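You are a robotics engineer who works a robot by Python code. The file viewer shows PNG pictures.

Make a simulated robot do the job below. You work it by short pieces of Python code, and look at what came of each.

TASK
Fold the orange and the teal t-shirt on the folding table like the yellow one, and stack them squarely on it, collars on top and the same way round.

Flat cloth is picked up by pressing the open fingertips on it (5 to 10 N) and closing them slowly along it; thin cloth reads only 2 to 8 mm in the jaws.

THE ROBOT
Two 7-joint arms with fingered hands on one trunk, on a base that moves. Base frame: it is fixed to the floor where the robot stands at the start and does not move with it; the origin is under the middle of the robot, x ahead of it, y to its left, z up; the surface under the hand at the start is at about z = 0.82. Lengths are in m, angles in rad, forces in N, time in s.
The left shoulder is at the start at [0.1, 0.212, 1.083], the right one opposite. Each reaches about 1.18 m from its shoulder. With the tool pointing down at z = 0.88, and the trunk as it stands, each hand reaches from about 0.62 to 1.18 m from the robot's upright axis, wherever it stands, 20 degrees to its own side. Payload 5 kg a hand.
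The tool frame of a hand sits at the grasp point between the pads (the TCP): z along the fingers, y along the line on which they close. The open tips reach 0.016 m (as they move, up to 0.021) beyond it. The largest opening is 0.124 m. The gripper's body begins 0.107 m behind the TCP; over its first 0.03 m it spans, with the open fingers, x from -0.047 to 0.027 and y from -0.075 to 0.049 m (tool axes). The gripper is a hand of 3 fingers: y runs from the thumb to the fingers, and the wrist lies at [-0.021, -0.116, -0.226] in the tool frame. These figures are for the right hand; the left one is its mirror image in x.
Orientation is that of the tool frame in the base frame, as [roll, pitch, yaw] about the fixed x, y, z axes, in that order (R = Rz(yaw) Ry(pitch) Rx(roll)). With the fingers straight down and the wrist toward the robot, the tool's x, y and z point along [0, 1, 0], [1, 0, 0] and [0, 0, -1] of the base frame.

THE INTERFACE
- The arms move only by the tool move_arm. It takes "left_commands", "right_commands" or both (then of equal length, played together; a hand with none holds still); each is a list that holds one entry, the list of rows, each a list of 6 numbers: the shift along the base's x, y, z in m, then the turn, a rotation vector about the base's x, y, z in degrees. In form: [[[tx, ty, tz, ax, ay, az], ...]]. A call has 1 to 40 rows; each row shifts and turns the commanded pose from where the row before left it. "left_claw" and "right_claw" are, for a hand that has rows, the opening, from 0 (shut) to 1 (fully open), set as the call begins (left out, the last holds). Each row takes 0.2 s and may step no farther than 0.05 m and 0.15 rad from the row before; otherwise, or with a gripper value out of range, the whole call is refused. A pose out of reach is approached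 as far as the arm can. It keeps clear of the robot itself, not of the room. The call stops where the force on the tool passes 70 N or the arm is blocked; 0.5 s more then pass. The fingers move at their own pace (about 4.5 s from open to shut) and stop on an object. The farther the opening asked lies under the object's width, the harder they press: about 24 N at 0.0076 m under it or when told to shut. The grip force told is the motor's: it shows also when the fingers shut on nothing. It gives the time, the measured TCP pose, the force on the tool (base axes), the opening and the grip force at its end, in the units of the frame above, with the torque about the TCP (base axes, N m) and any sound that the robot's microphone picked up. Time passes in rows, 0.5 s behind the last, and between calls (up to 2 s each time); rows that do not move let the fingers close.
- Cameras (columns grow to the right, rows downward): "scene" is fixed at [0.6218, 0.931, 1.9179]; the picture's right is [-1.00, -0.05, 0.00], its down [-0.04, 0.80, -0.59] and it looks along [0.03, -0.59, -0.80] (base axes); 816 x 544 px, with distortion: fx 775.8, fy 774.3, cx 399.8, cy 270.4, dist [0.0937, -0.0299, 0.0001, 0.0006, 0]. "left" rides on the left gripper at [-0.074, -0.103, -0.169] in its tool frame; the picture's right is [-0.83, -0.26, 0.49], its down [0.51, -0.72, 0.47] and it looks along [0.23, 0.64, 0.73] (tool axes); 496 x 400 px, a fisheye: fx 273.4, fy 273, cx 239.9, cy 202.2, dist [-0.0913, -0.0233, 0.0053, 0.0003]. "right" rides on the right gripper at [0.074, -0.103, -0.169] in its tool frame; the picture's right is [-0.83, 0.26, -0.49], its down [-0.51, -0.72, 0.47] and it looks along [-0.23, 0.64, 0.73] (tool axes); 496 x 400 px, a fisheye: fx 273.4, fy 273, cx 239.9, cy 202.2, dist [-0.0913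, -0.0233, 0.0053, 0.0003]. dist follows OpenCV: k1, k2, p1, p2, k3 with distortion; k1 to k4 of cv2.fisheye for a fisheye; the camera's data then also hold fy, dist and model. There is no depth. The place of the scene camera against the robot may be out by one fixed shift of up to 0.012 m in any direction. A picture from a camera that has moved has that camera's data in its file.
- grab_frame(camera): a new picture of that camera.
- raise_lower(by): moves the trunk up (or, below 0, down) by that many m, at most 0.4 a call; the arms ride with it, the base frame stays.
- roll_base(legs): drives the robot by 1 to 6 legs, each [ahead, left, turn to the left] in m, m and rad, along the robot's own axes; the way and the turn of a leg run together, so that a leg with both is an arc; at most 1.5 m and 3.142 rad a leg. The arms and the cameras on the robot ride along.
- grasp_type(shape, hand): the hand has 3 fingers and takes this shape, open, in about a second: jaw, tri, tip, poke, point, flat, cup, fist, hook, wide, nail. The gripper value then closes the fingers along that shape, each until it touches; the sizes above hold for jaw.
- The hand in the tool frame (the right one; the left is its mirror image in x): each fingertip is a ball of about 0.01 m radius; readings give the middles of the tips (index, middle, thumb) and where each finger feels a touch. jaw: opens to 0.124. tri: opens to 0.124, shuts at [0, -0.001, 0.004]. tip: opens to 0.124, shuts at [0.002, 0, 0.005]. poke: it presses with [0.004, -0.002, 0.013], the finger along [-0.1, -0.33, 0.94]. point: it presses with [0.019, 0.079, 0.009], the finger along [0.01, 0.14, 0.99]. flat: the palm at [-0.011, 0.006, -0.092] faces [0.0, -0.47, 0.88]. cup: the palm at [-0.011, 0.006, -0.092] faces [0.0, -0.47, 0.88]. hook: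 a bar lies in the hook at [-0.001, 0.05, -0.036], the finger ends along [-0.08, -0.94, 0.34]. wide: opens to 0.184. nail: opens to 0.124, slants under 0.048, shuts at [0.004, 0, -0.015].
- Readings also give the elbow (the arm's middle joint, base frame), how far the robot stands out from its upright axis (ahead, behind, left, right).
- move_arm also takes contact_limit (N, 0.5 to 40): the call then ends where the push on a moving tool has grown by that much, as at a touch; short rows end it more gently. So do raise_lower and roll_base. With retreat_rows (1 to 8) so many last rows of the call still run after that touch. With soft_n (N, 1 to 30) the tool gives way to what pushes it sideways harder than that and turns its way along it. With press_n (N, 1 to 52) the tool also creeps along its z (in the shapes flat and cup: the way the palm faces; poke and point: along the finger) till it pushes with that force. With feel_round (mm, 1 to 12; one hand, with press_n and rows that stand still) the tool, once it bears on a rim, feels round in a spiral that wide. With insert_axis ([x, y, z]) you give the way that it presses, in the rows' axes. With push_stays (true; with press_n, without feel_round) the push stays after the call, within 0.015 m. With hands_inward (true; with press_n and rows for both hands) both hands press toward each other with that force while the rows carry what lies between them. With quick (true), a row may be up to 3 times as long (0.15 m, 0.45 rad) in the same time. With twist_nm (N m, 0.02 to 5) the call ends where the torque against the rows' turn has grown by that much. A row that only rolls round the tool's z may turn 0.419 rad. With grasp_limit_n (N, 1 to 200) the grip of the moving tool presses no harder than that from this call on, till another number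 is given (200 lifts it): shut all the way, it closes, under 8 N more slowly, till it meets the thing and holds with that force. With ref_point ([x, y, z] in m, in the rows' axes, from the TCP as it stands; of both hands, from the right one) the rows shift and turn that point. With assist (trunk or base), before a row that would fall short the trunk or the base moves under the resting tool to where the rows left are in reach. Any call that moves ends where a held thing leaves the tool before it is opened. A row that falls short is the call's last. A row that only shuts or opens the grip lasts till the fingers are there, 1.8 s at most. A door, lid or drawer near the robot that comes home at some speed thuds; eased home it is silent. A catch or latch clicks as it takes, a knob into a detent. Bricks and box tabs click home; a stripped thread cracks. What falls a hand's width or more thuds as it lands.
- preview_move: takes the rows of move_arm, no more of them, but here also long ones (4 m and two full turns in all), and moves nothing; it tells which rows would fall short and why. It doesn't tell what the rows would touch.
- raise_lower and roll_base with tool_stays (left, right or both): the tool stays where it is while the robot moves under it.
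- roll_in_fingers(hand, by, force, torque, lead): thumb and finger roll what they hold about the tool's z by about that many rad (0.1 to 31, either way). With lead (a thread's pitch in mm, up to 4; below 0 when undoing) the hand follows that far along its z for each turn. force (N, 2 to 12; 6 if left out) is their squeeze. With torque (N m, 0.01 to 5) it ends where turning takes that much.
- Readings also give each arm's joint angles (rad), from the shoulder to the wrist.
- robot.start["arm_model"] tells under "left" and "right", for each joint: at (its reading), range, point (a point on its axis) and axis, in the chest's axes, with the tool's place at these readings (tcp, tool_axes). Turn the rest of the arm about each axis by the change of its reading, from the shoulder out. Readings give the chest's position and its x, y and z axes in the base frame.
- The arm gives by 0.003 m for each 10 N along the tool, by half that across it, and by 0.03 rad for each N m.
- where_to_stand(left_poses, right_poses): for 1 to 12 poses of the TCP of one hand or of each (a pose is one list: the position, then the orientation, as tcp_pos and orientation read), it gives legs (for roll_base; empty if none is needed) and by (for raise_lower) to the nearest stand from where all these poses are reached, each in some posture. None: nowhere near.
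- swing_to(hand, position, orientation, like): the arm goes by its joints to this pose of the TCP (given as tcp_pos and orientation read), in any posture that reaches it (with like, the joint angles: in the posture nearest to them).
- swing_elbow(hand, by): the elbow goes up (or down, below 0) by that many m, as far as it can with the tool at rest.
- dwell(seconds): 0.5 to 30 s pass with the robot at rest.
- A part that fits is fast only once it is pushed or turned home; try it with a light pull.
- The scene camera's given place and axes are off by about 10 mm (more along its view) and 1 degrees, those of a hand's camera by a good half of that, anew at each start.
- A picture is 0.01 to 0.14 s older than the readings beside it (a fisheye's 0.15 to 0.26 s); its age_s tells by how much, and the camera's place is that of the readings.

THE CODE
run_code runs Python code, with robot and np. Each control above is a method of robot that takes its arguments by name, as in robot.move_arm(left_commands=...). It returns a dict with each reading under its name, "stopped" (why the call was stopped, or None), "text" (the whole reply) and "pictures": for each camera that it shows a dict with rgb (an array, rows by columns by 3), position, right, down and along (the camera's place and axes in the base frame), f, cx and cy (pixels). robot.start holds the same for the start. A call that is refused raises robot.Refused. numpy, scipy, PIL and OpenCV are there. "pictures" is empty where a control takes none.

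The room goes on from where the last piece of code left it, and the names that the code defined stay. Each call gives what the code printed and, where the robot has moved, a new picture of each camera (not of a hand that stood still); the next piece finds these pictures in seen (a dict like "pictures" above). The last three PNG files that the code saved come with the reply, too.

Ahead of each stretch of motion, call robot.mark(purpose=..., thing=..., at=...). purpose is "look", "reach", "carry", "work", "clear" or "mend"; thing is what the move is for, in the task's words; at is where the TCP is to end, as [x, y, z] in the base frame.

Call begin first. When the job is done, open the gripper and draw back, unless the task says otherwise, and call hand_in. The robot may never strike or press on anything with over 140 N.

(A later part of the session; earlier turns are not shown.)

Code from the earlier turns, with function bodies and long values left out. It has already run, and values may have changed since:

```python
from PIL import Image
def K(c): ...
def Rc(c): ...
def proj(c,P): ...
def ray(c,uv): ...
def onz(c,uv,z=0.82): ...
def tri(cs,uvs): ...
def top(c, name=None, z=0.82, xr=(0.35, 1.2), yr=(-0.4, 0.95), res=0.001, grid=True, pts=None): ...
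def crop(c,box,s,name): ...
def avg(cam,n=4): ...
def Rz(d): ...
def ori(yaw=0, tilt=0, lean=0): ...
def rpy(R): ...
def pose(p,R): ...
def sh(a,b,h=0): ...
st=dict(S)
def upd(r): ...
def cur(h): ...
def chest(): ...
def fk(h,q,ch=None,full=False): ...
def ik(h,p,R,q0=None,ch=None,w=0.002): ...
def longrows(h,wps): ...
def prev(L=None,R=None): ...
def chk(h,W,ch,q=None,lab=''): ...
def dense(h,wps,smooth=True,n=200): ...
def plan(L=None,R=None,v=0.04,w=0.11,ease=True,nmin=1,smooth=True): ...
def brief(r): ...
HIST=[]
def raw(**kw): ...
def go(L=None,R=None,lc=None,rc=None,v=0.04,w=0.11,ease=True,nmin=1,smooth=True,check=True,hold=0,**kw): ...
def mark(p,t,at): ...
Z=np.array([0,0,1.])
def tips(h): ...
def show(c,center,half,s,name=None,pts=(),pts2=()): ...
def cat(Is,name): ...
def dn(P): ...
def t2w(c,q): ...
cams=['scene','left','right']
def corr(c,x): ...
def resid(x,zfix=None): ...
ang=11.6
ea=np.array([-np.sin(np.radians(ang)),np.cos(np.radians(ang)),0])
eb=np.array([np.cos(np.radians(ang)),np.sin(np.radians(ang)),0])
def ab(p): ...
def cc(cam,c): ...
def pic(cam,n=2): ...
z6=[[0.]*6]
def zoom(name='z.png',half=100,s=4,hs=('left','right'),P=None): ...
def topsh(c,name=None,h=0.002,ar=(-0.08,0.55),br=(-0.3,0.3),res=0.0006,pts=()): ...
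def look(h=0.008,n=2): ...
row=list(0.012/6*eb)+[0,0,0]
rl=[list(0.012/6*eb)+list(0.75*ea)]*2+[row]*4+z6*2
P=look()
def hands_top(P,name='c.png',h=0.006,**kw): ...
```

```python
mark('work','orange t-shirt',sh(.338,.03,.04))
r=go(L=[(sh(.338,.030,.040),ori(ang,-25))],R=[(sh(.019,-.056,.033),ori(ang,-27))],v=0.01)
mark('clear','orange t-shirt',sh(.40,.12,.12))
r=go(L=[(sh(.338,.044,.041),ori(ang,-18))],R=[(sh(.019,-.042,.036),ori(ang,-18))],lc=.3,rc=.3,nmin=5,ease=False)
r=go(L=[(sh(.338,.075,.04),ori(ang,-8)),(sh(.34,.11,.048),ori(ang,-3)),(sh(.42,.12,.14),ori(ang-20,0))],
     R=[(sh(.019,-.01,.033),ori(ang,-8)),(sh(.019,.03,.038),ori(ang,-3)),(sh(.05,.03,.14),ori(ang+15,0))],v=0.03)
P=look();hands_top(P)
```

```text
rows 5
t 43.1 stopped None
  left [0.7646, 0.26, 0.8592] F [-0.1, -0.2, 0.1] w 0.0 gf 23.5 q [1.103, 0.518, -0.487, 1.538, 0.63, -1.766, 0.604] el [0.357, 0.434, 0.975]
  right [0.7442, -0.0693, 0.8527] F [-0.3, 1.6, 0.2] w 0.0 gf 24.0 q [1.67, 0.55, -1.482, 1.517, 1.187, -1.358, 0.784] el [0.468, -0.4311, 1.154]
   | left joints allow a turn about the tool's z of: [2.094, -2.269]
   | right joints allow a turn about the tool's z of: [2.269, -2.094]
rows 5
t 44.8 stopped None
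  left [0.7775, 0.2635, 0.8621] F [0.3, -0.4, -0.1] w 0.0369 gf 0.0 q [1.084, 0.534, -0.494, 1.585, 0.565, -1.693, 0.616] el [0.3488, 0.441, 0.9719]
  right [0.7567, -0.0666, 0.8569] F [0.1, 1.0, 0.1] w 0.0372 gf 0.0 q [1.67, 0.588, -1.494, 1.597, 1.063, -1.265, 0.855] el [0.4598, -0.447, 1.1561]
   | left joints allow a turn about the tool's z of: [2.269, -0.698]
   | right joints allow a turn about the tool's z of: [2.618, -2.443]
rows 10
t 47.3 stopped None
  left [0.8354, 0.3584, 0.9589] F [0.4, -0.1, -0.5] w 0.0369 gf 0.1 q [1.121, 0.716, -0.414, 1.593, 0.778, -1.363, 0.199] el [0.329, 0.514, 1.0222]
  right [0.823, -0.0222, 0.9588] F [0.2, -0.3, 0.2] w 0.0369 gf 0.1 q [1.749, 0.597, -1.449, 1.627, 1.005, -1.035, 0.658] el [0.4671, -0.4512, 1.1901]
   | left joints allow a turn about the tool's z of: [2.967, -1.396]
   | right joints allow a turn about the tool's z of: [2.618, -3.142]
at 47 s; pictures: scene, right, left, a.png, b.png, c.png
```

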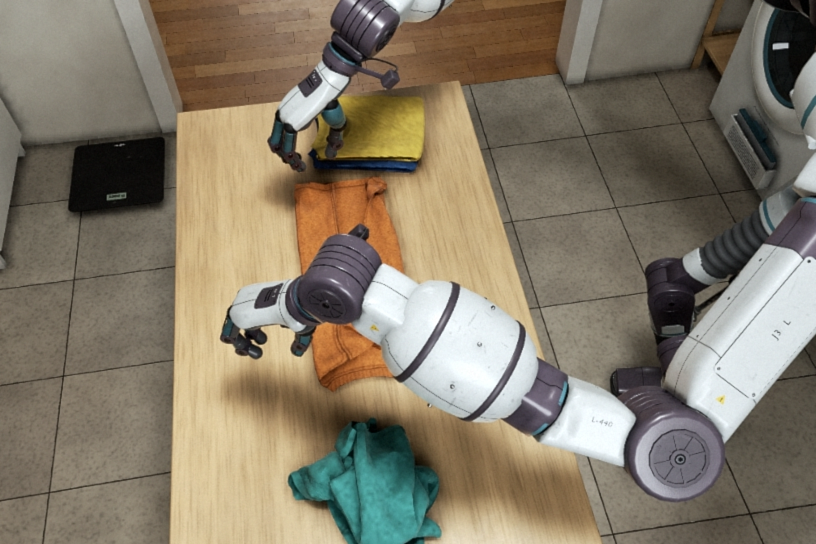

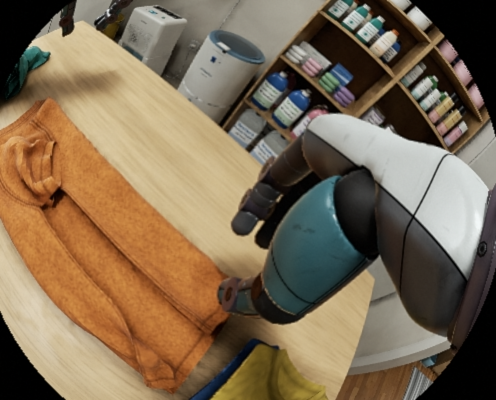

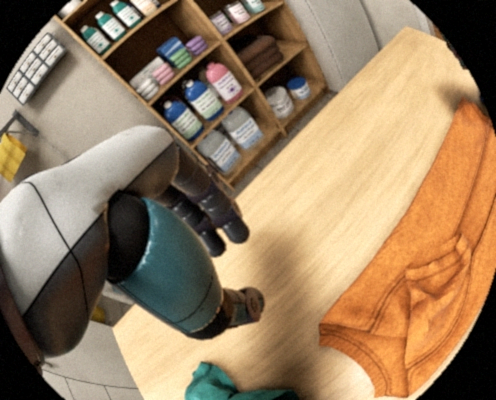

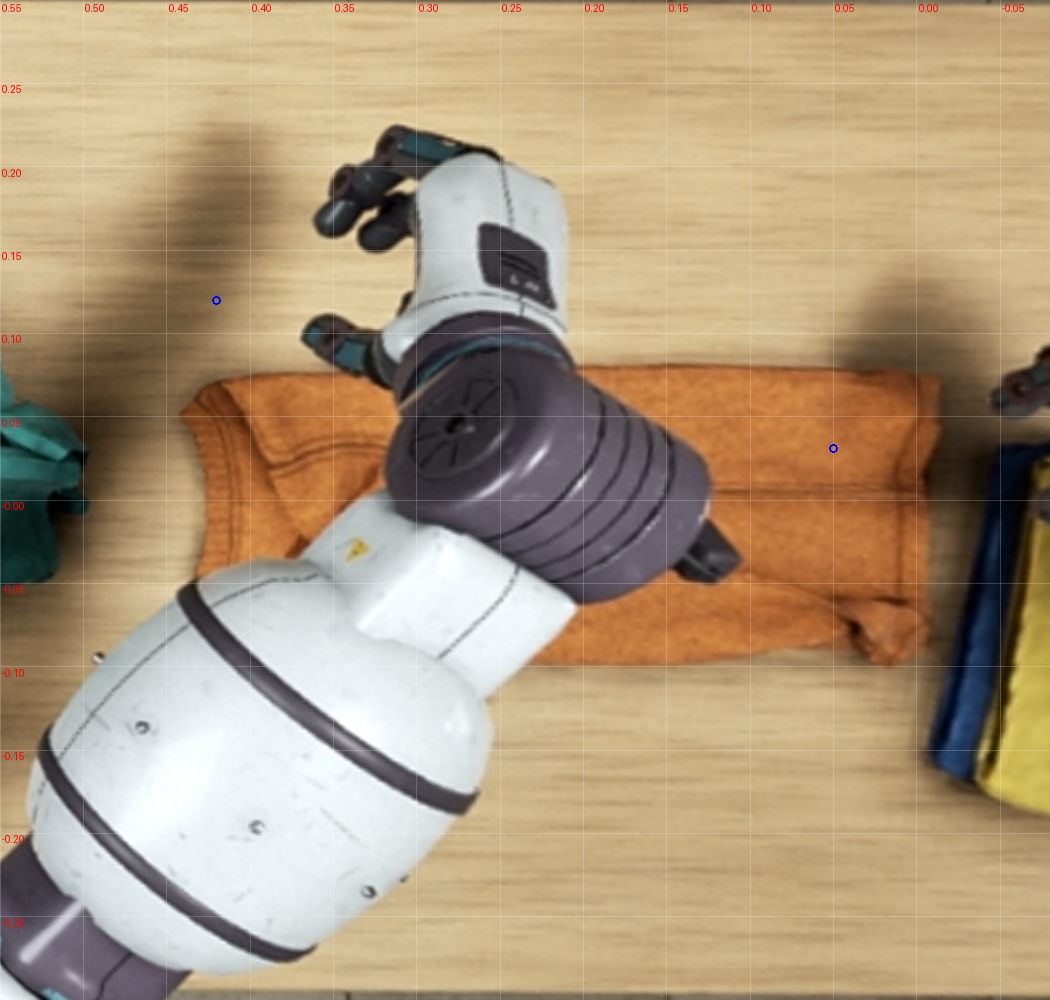

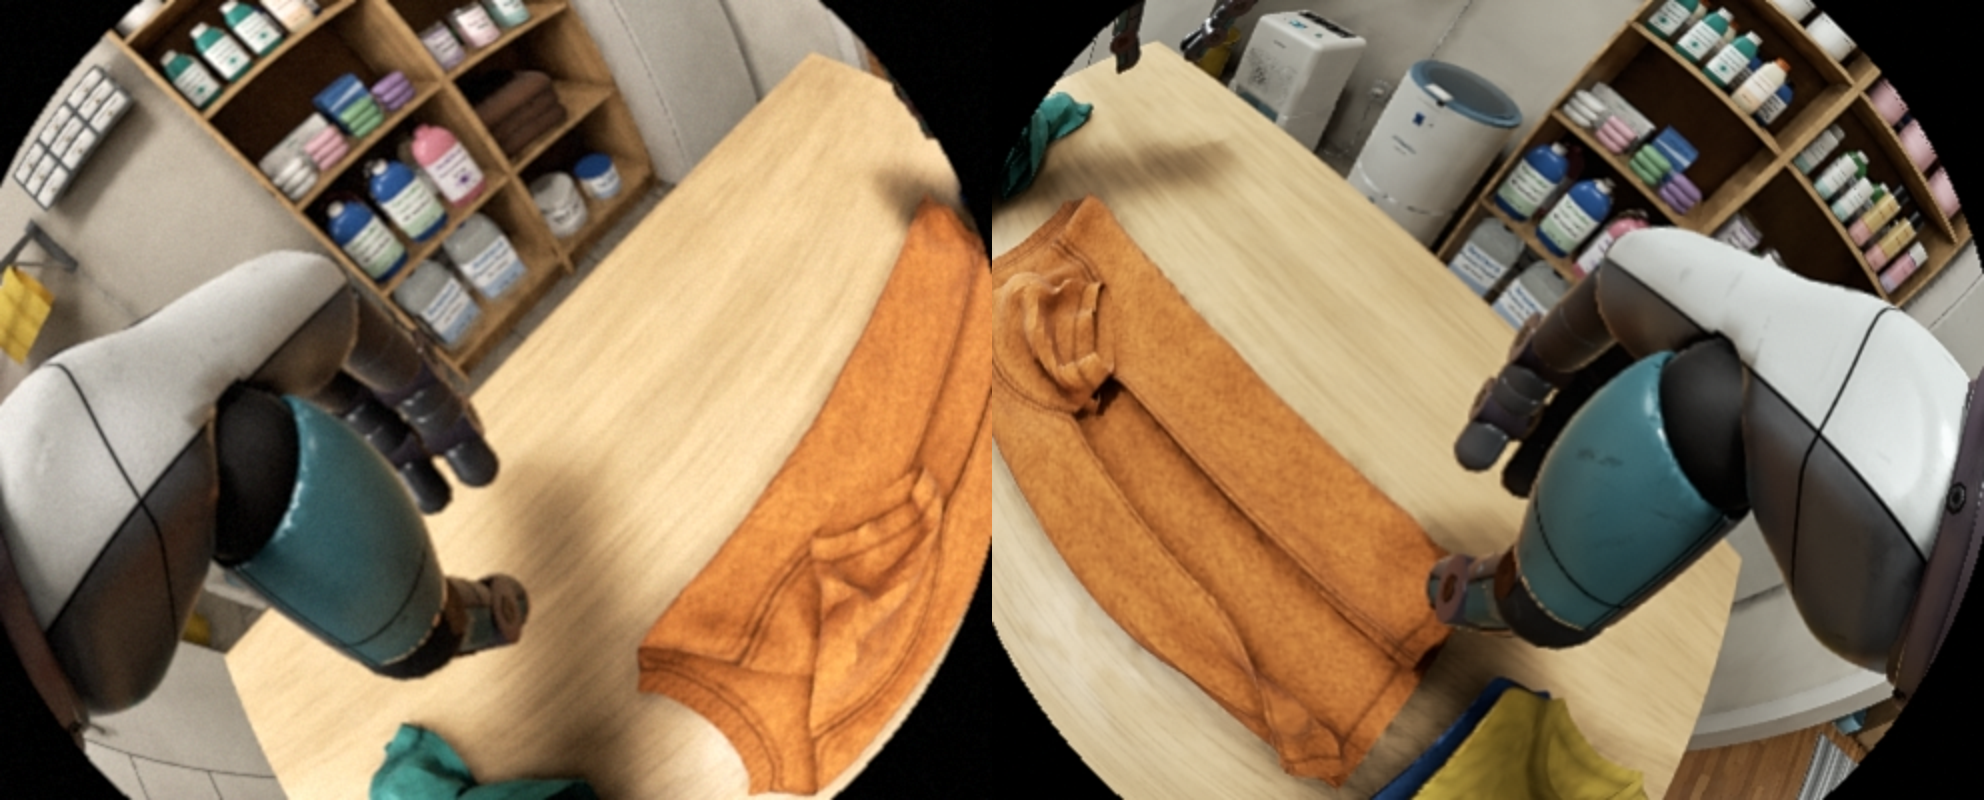

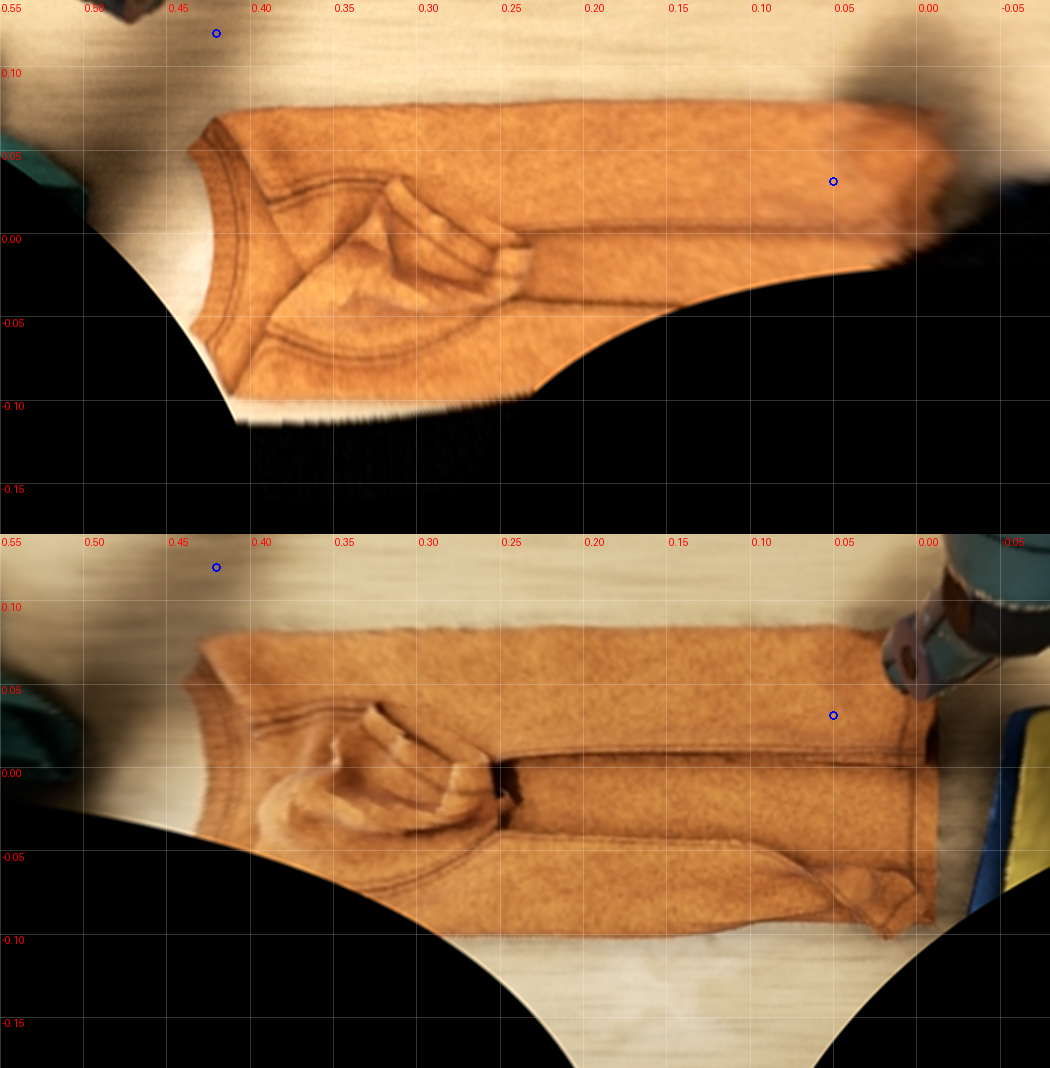

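```python
q=sh(.025,-.08,.01)
cat([show(P['scene'],q,35,11),show(P['right'],q,48,8)],'a.png')
for k in cams: print(k,ab(P[k]['position']))
```

```text
scene [1.0293 0.0296 1.1128]
left [0.3853 0.0068 0.3055]
right [ 0.0914 -0.0902  0.3063]
at 47 s; pictures: a.png
```

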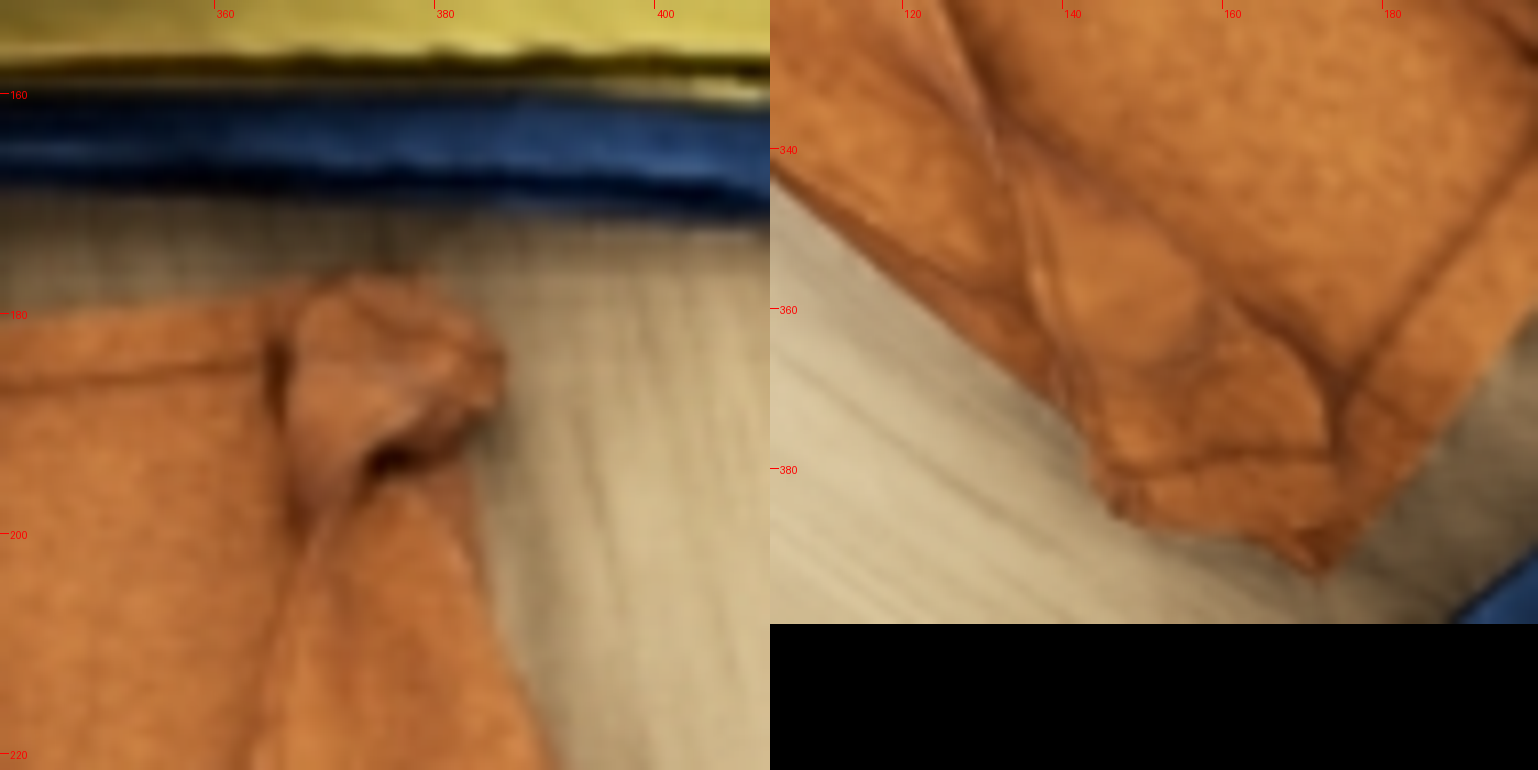

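```python
gL=sh(.418,.050);gR=sh(.404,-.078)
yl,yr=ang-90,ang+90
endL=[(gL+.022*Z,ori(yl)),(sh(.215,.05,.15),ori(yl,-10)),(sh(.02,.05,.045),ori(yl,-25))]
endR=[(gR+.022*Z,ori(yr)),(sh(.215,-.078,.15),ori(yr,12)),(sh(.03,-.078,.045),ori(yr,28))]
prev([(gL+.1*Z,ori(yl+10))]+endL,[(gR+.1*Z-.03*ea,ori(yr-10))]+endR)
```

```text
every row is in reach
left fingertips at the last pose, as now bent (base frame): [[0.844, -0.072, 0.849], [0.868, -0.068, 0.849], [0.842, -0.021, 0.875]]
right fingertips at the last pose, as now bent (base frame): [[0.707, -0.039, 0.875], [0.73, -0.034, 0.875], [0.725, -0.088, 0.848]]
at 47 s; pictures: scene
```

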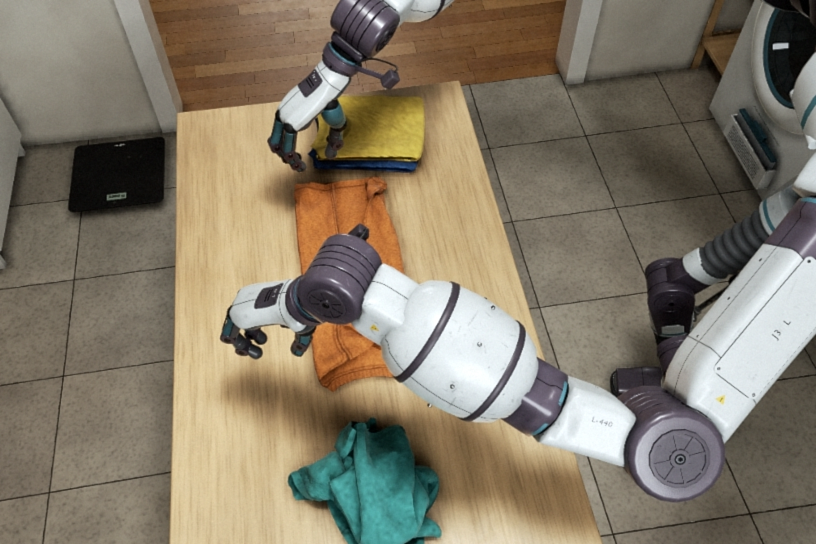

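```python
mark('reach','orange t-shirt',gL+.016*Z)
r=go(L=[(gL+.075*Z+.01*eb,ori(yl+6)),(gL+.026*Z,ori(yl))],R=[(gR+.075*Z-.04*ea,ori(yr-6)),(gR+.026*Z,ori(yr))],lc=.29,rc=.29,v=0.04,w=0.13)
P=zoom(half=80)
topsh(P['scene'],'a.png',h=.004,pts=list(tips('left'))+list(tips('right')),ar=(0.25,0.55),br=(-.16,.14),res=.0004)
```

```text
rows 13
t 50.8 stopped None
  left [0.7677, 0.3422, 0.8459] F [-0.1, -0.2, 0.3] w 0.0372 gf 0.1 q [1.108, 0.703, -0.475, 1.304, 1.445, -1.497, -1.166] el [0.328, 0.508, 1.0141]
  right [0.6446, 0.3028, 0.8461] F [0.3, 0.0, 0.0] w 0.0359 gf 0.1 q [1.618, 0.072, -1.513, 1.299, 1.609, -0.967, -0.679] el [0.5109, -0.21, 1.1129]
   | left joints allow a turn about the tool's z of: [2.094, -1.396]
   | right joints allow a turn about the tool's z of: [1.92, -1.396]
at 51 s; pictures: scene, right, left, z.png, a.png
```

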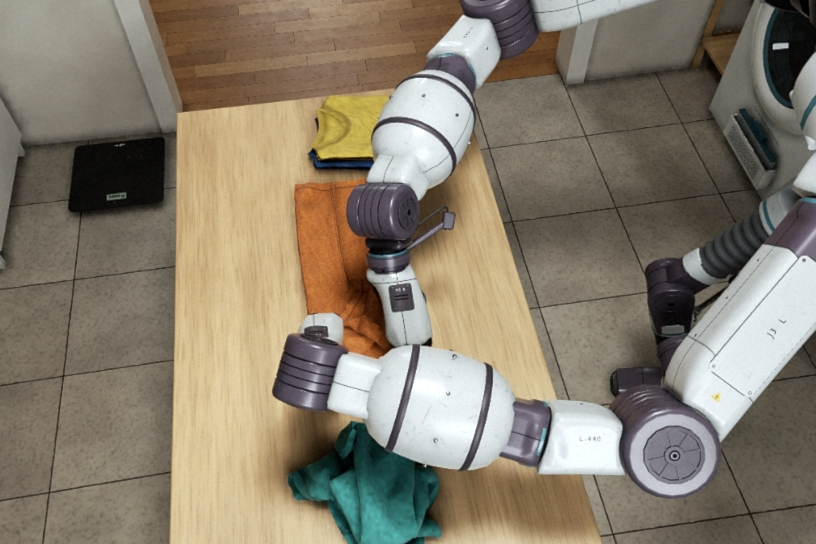

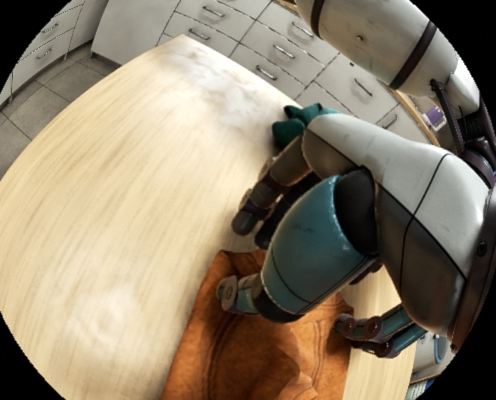

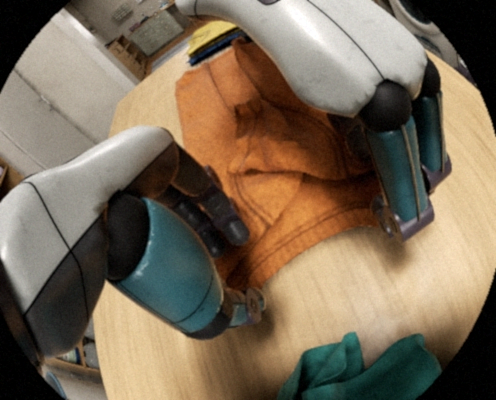

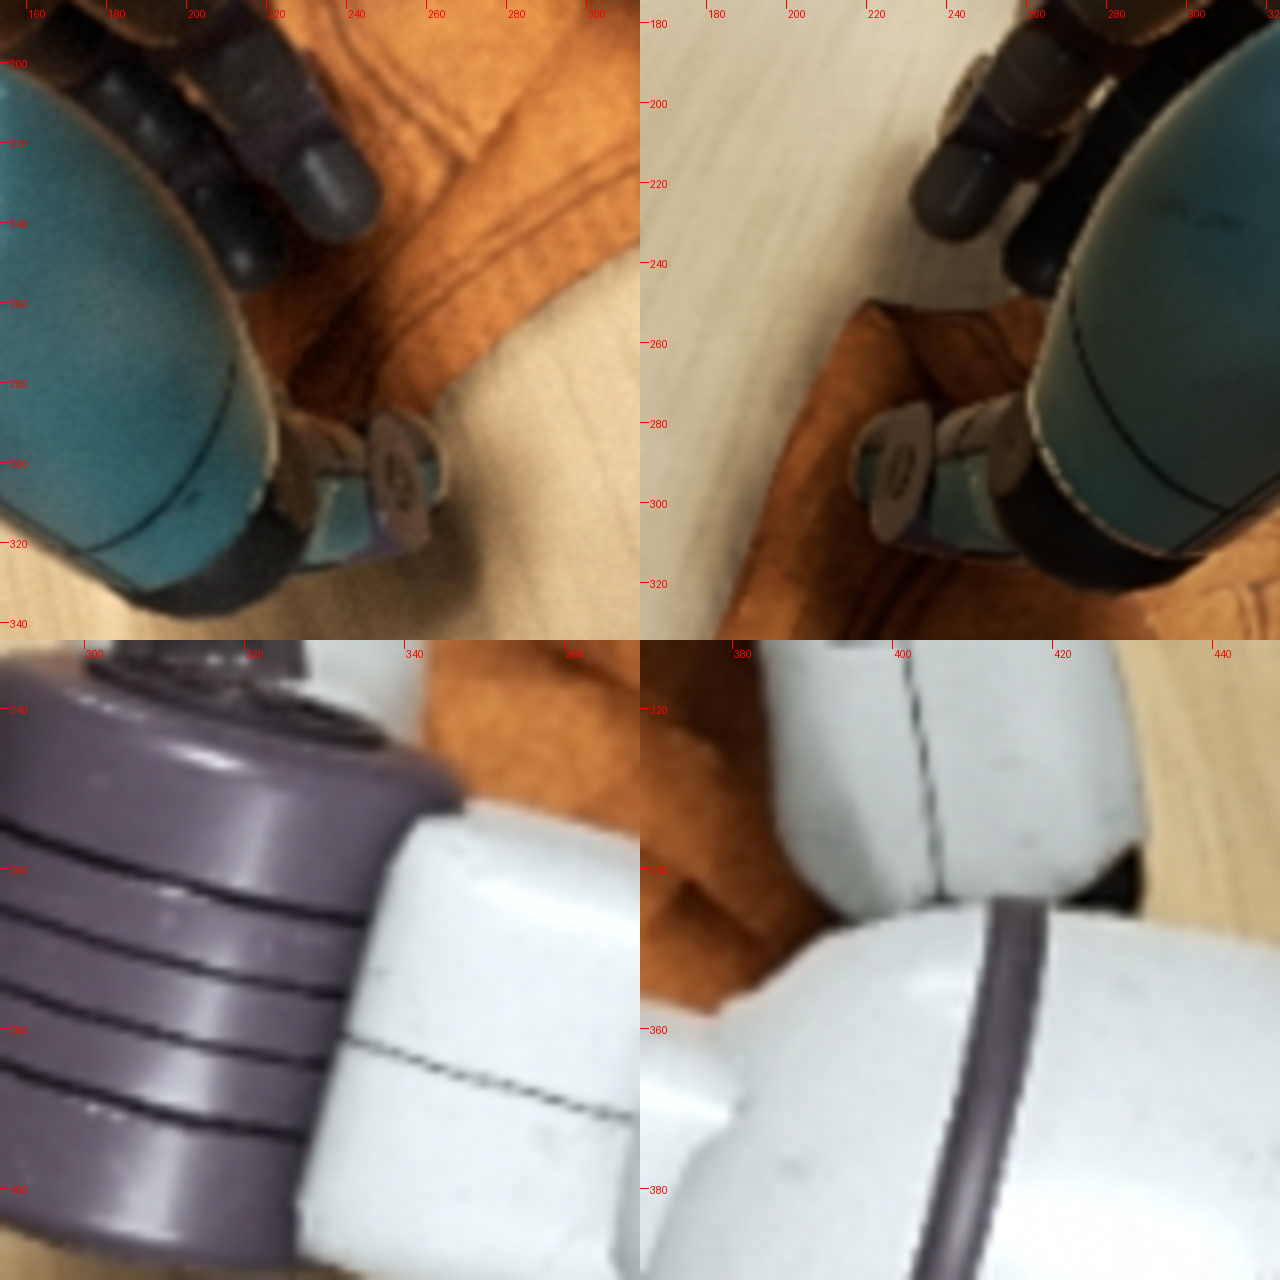

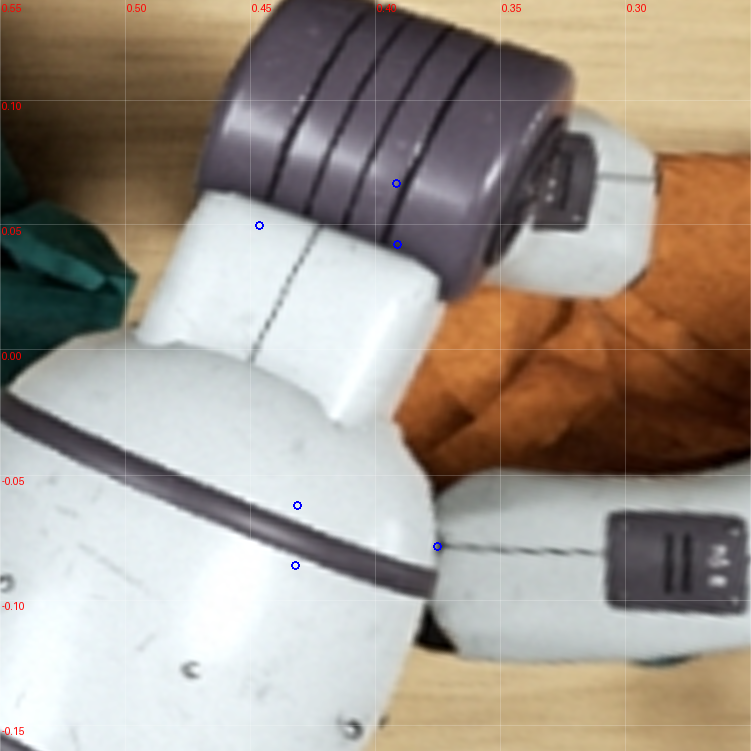

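```python
mark('work','orange t-shirt',sh(.375,.05,.075))
r=raw(left_commands=[z6*6],right_commands=[z6*6],press_n=7)
row=list(-0.010/6*ea)+[0,0,0]
r=raw(left_commands=[[row]*6+z6*2],right_commands=[[row]*6+z6*2],left_claw=0,right_claw=0,press_n=7)
r=go(L=[(sh(.40,.05,.045),ori(yl,0)),(sh(.375,.05,.08),ori(yl,-3))],R=[(sh(.386,-.078,.045),ori(yr,0)),(sh(.361,-.078,.08),ori(yr,3))],v=0.02)
P=look()
```

```text
t 52.3 stopped None
  left [0.7676, 0.3417, 0.8373] F [1.8, 0.8, 7.1] w 0.0369 gf 0.1 q [1.1, 0.698, -0.473, 1.29, 1.443, -1.485, -1.182] el [0.327, 0.506, 1.011]
  right [0.6439, 0.3025, 0.8362] F [0.9, -0.6, 7.2] w 0.0361 gf 0.0 q [1.606, 0.066, -1.517, 1.286, 1.599, -0.963, -0.688] el [0.509, -0.208, 1.108]
   | left_mean force: [0.69, 0.12, 2.77]
   | right_mean force: [0.47, -0.28, 2.4]
   | left joints allow a turn about the tool's z of: [2.094, -1.396]
   | right joints allow a turn about the tool's z of: [1.92, -1.396]
t 54.5 stopped None
  left [0.769, 0.3314, 0.8376] F [-0.3, -1.7, 6.8] w 0.0 gf 4.0 q [1.105, 0.688, -0.482, 1.297, 1.435, -1.484, -1.168] el [0.3301, 0.502, 1.0099]
  right [0.6461, 0.2936, 0.836] F [0.3, -0.9, 5.8] w 0.0 gf 24.0 q [1.602, 0.082, -1.511, 1.297, 1.6, -0.967, -0.695] el [0.508, -0.215, 1.1071]
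   | left_mean force: [0.01, -2.17, 6.7]
   | right_mean force: [0.63, -1.04, 6.59]
   | left joints allow a turn about the tool's z of: [2.094, -1.396]
   | right joints allow a turn about the tool's z of: [1.92, -1.396]
rows 6
t 57.6 stopped None
  left [0.7768, 0.3016, 0.8971] F [0.1, 0.0, -0.1] w 0.0 gf 3.1 q [1.187, 0.674, -0.518, 1.375, 1.384, -1.555, -1.028] el [0.354, 0.4959, 1.0292]
  right [0.654, 0.2601, 0.8968] F [0.2, 0.1, -0.1] w 0.0 gf 24.1 q [1.639, 0.18, -1.45, 1.412, 1.655, -0.993, -0.691] el [0.5122, -0.263, 1.127]
   | left joints allow a turn about the tool's z of: [2.094, -1.396]
   | right joints allow a turn about the tool's z of: [2.094, -1.745]
at 58 s; pictures: scene, right, left, a.png, b.png
```

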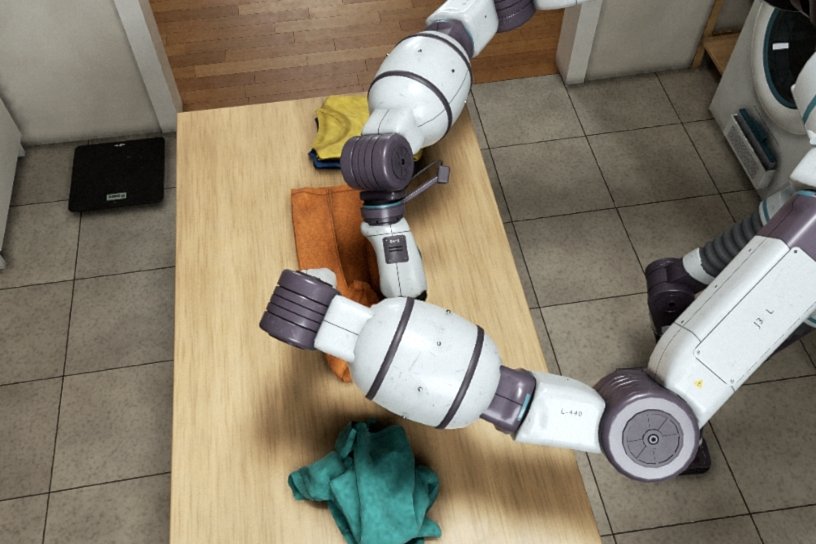

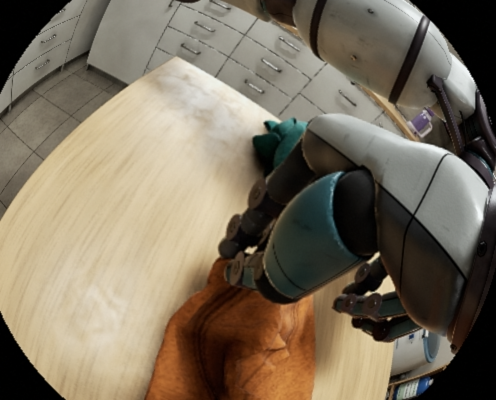

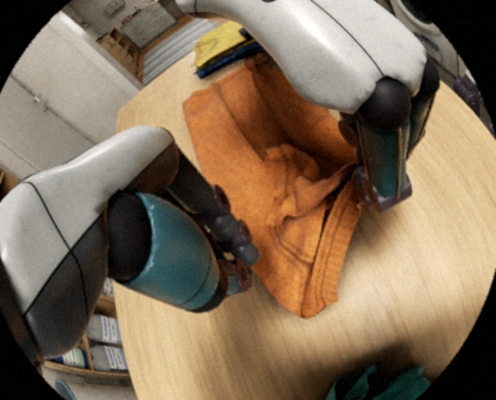

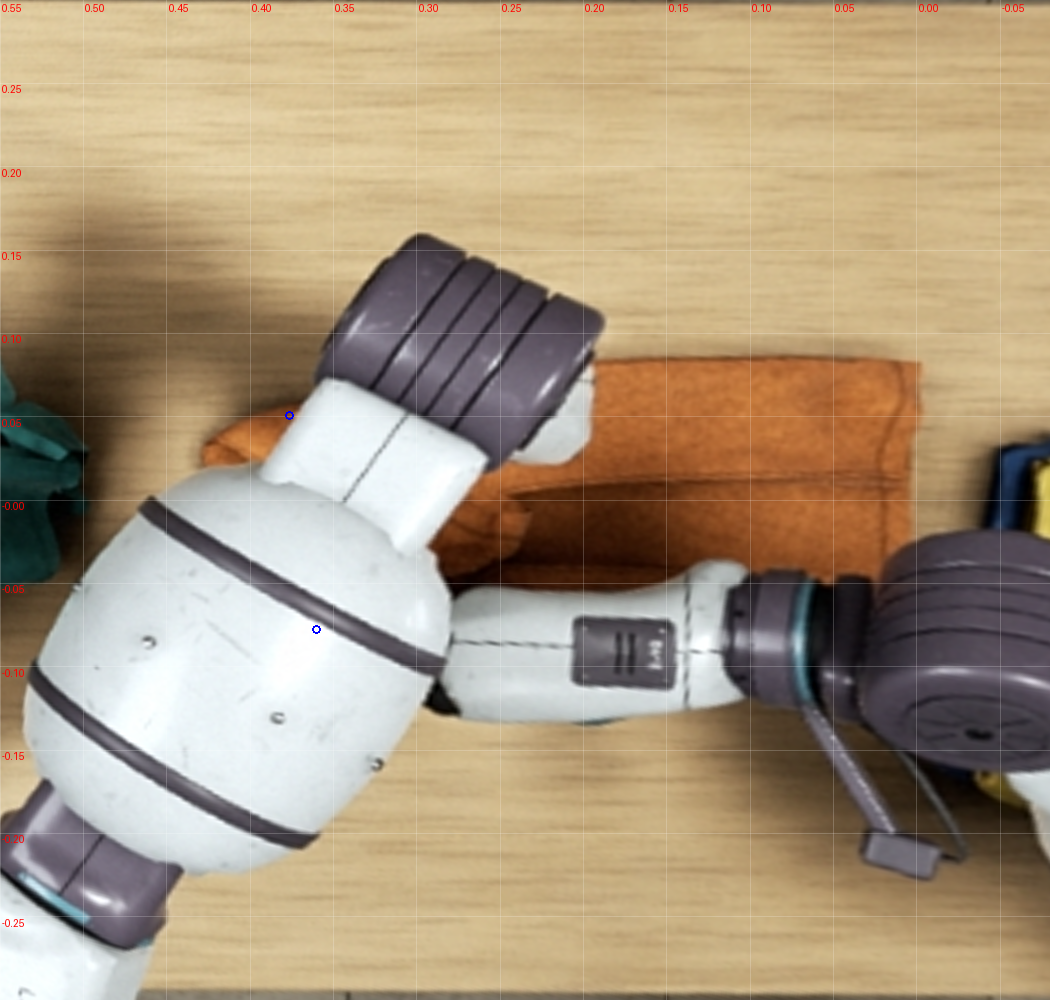

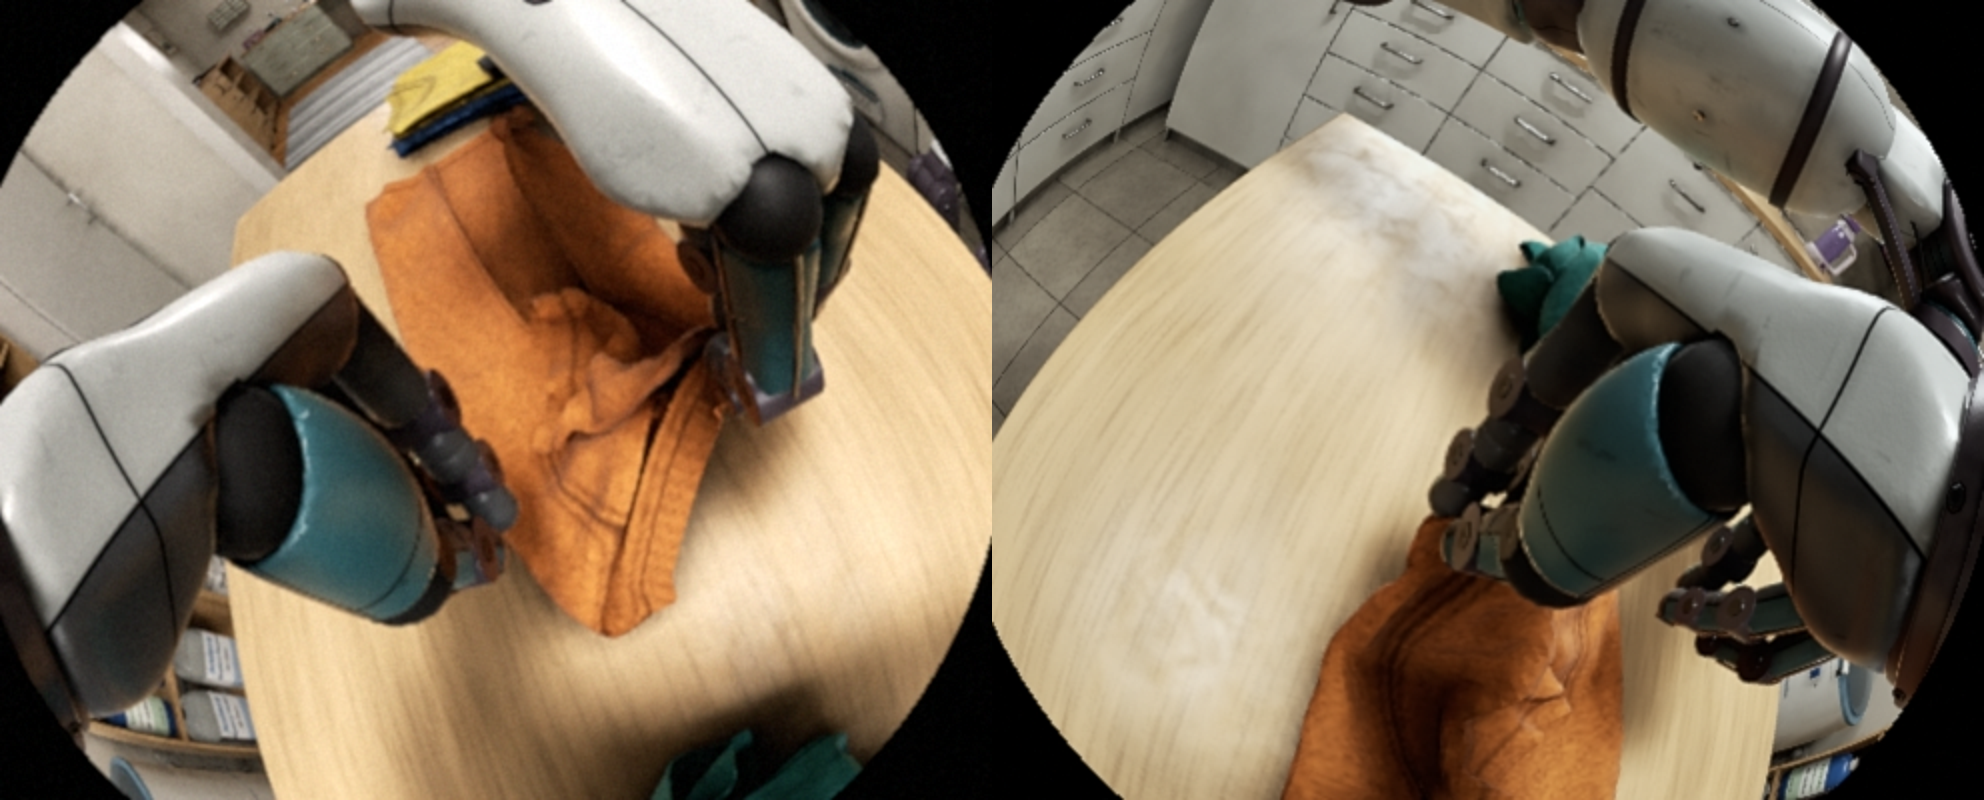

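```python
print(st['left_fingertips'],st['right_fingertips'],HIST[-2]['left_fingertips'])
mark('mend','orange t-shirt',sh(.40,.05,.06))
r=go(L=[(sh(.39,.05,.075),ori(yl,0)),(sh(.40,.05,.06),ori(yl,0))],R=[(sh(.385,-.072,.05),ori(yr,0)),(sh(.405,-.066,.026),ori(yr,0))],lc=.36,v=0.015,nmin=7)
P=look()
topsh(P['left'],'c.png',h=.006,pts=list(tips('left'))+list(tips('right')),ar=(0.2,0.55),br=(-.16,.14),res=.0004)
```

```text
[[-0.0086, 0.0068, 0.0046], [0.0163, 0.0048, 0.0054], [0.0021, -0.007, 0.0027]] [[0.0104, 0.0024, 0.0055], [-0.0164, 0.002, 0.0053], [-0.0013, -0.013, 0.0038]] [[-0.0087, 0.004, 0.0051], [0.016, 0.002, 0.0054], [-0.0004, -0.0098, 0.0051]]
rows 7
t 59.9 stopped None
  left [0.7705, 0.3248, 0.8799] F [-0.1, -0.2, 0.0] w 0.0416 gf 0.1 q [1.143, 0.695, -0.478, 1.344, 1.433, -1.536, -1.098] el [0.3389, 0.505, 1.0228]
  right [0.6563, 0.3069, 0.8461] F [0.2, -0.2, -0.1] w 0.0 gf 24.3 q [1.613, 0.051, -1.499, 1.25, 1.618, -0.979, -0.714] el [0.5099, -0.2, 1.1129]
   | left joints allow a turn about the tool's z of: [2.094, -1.222]
   | right joints allow a turn about the tool's z of: [1.92, -1.047]
at 60 s; pictures: scene, right, left, a.png, b.png, c.png
```

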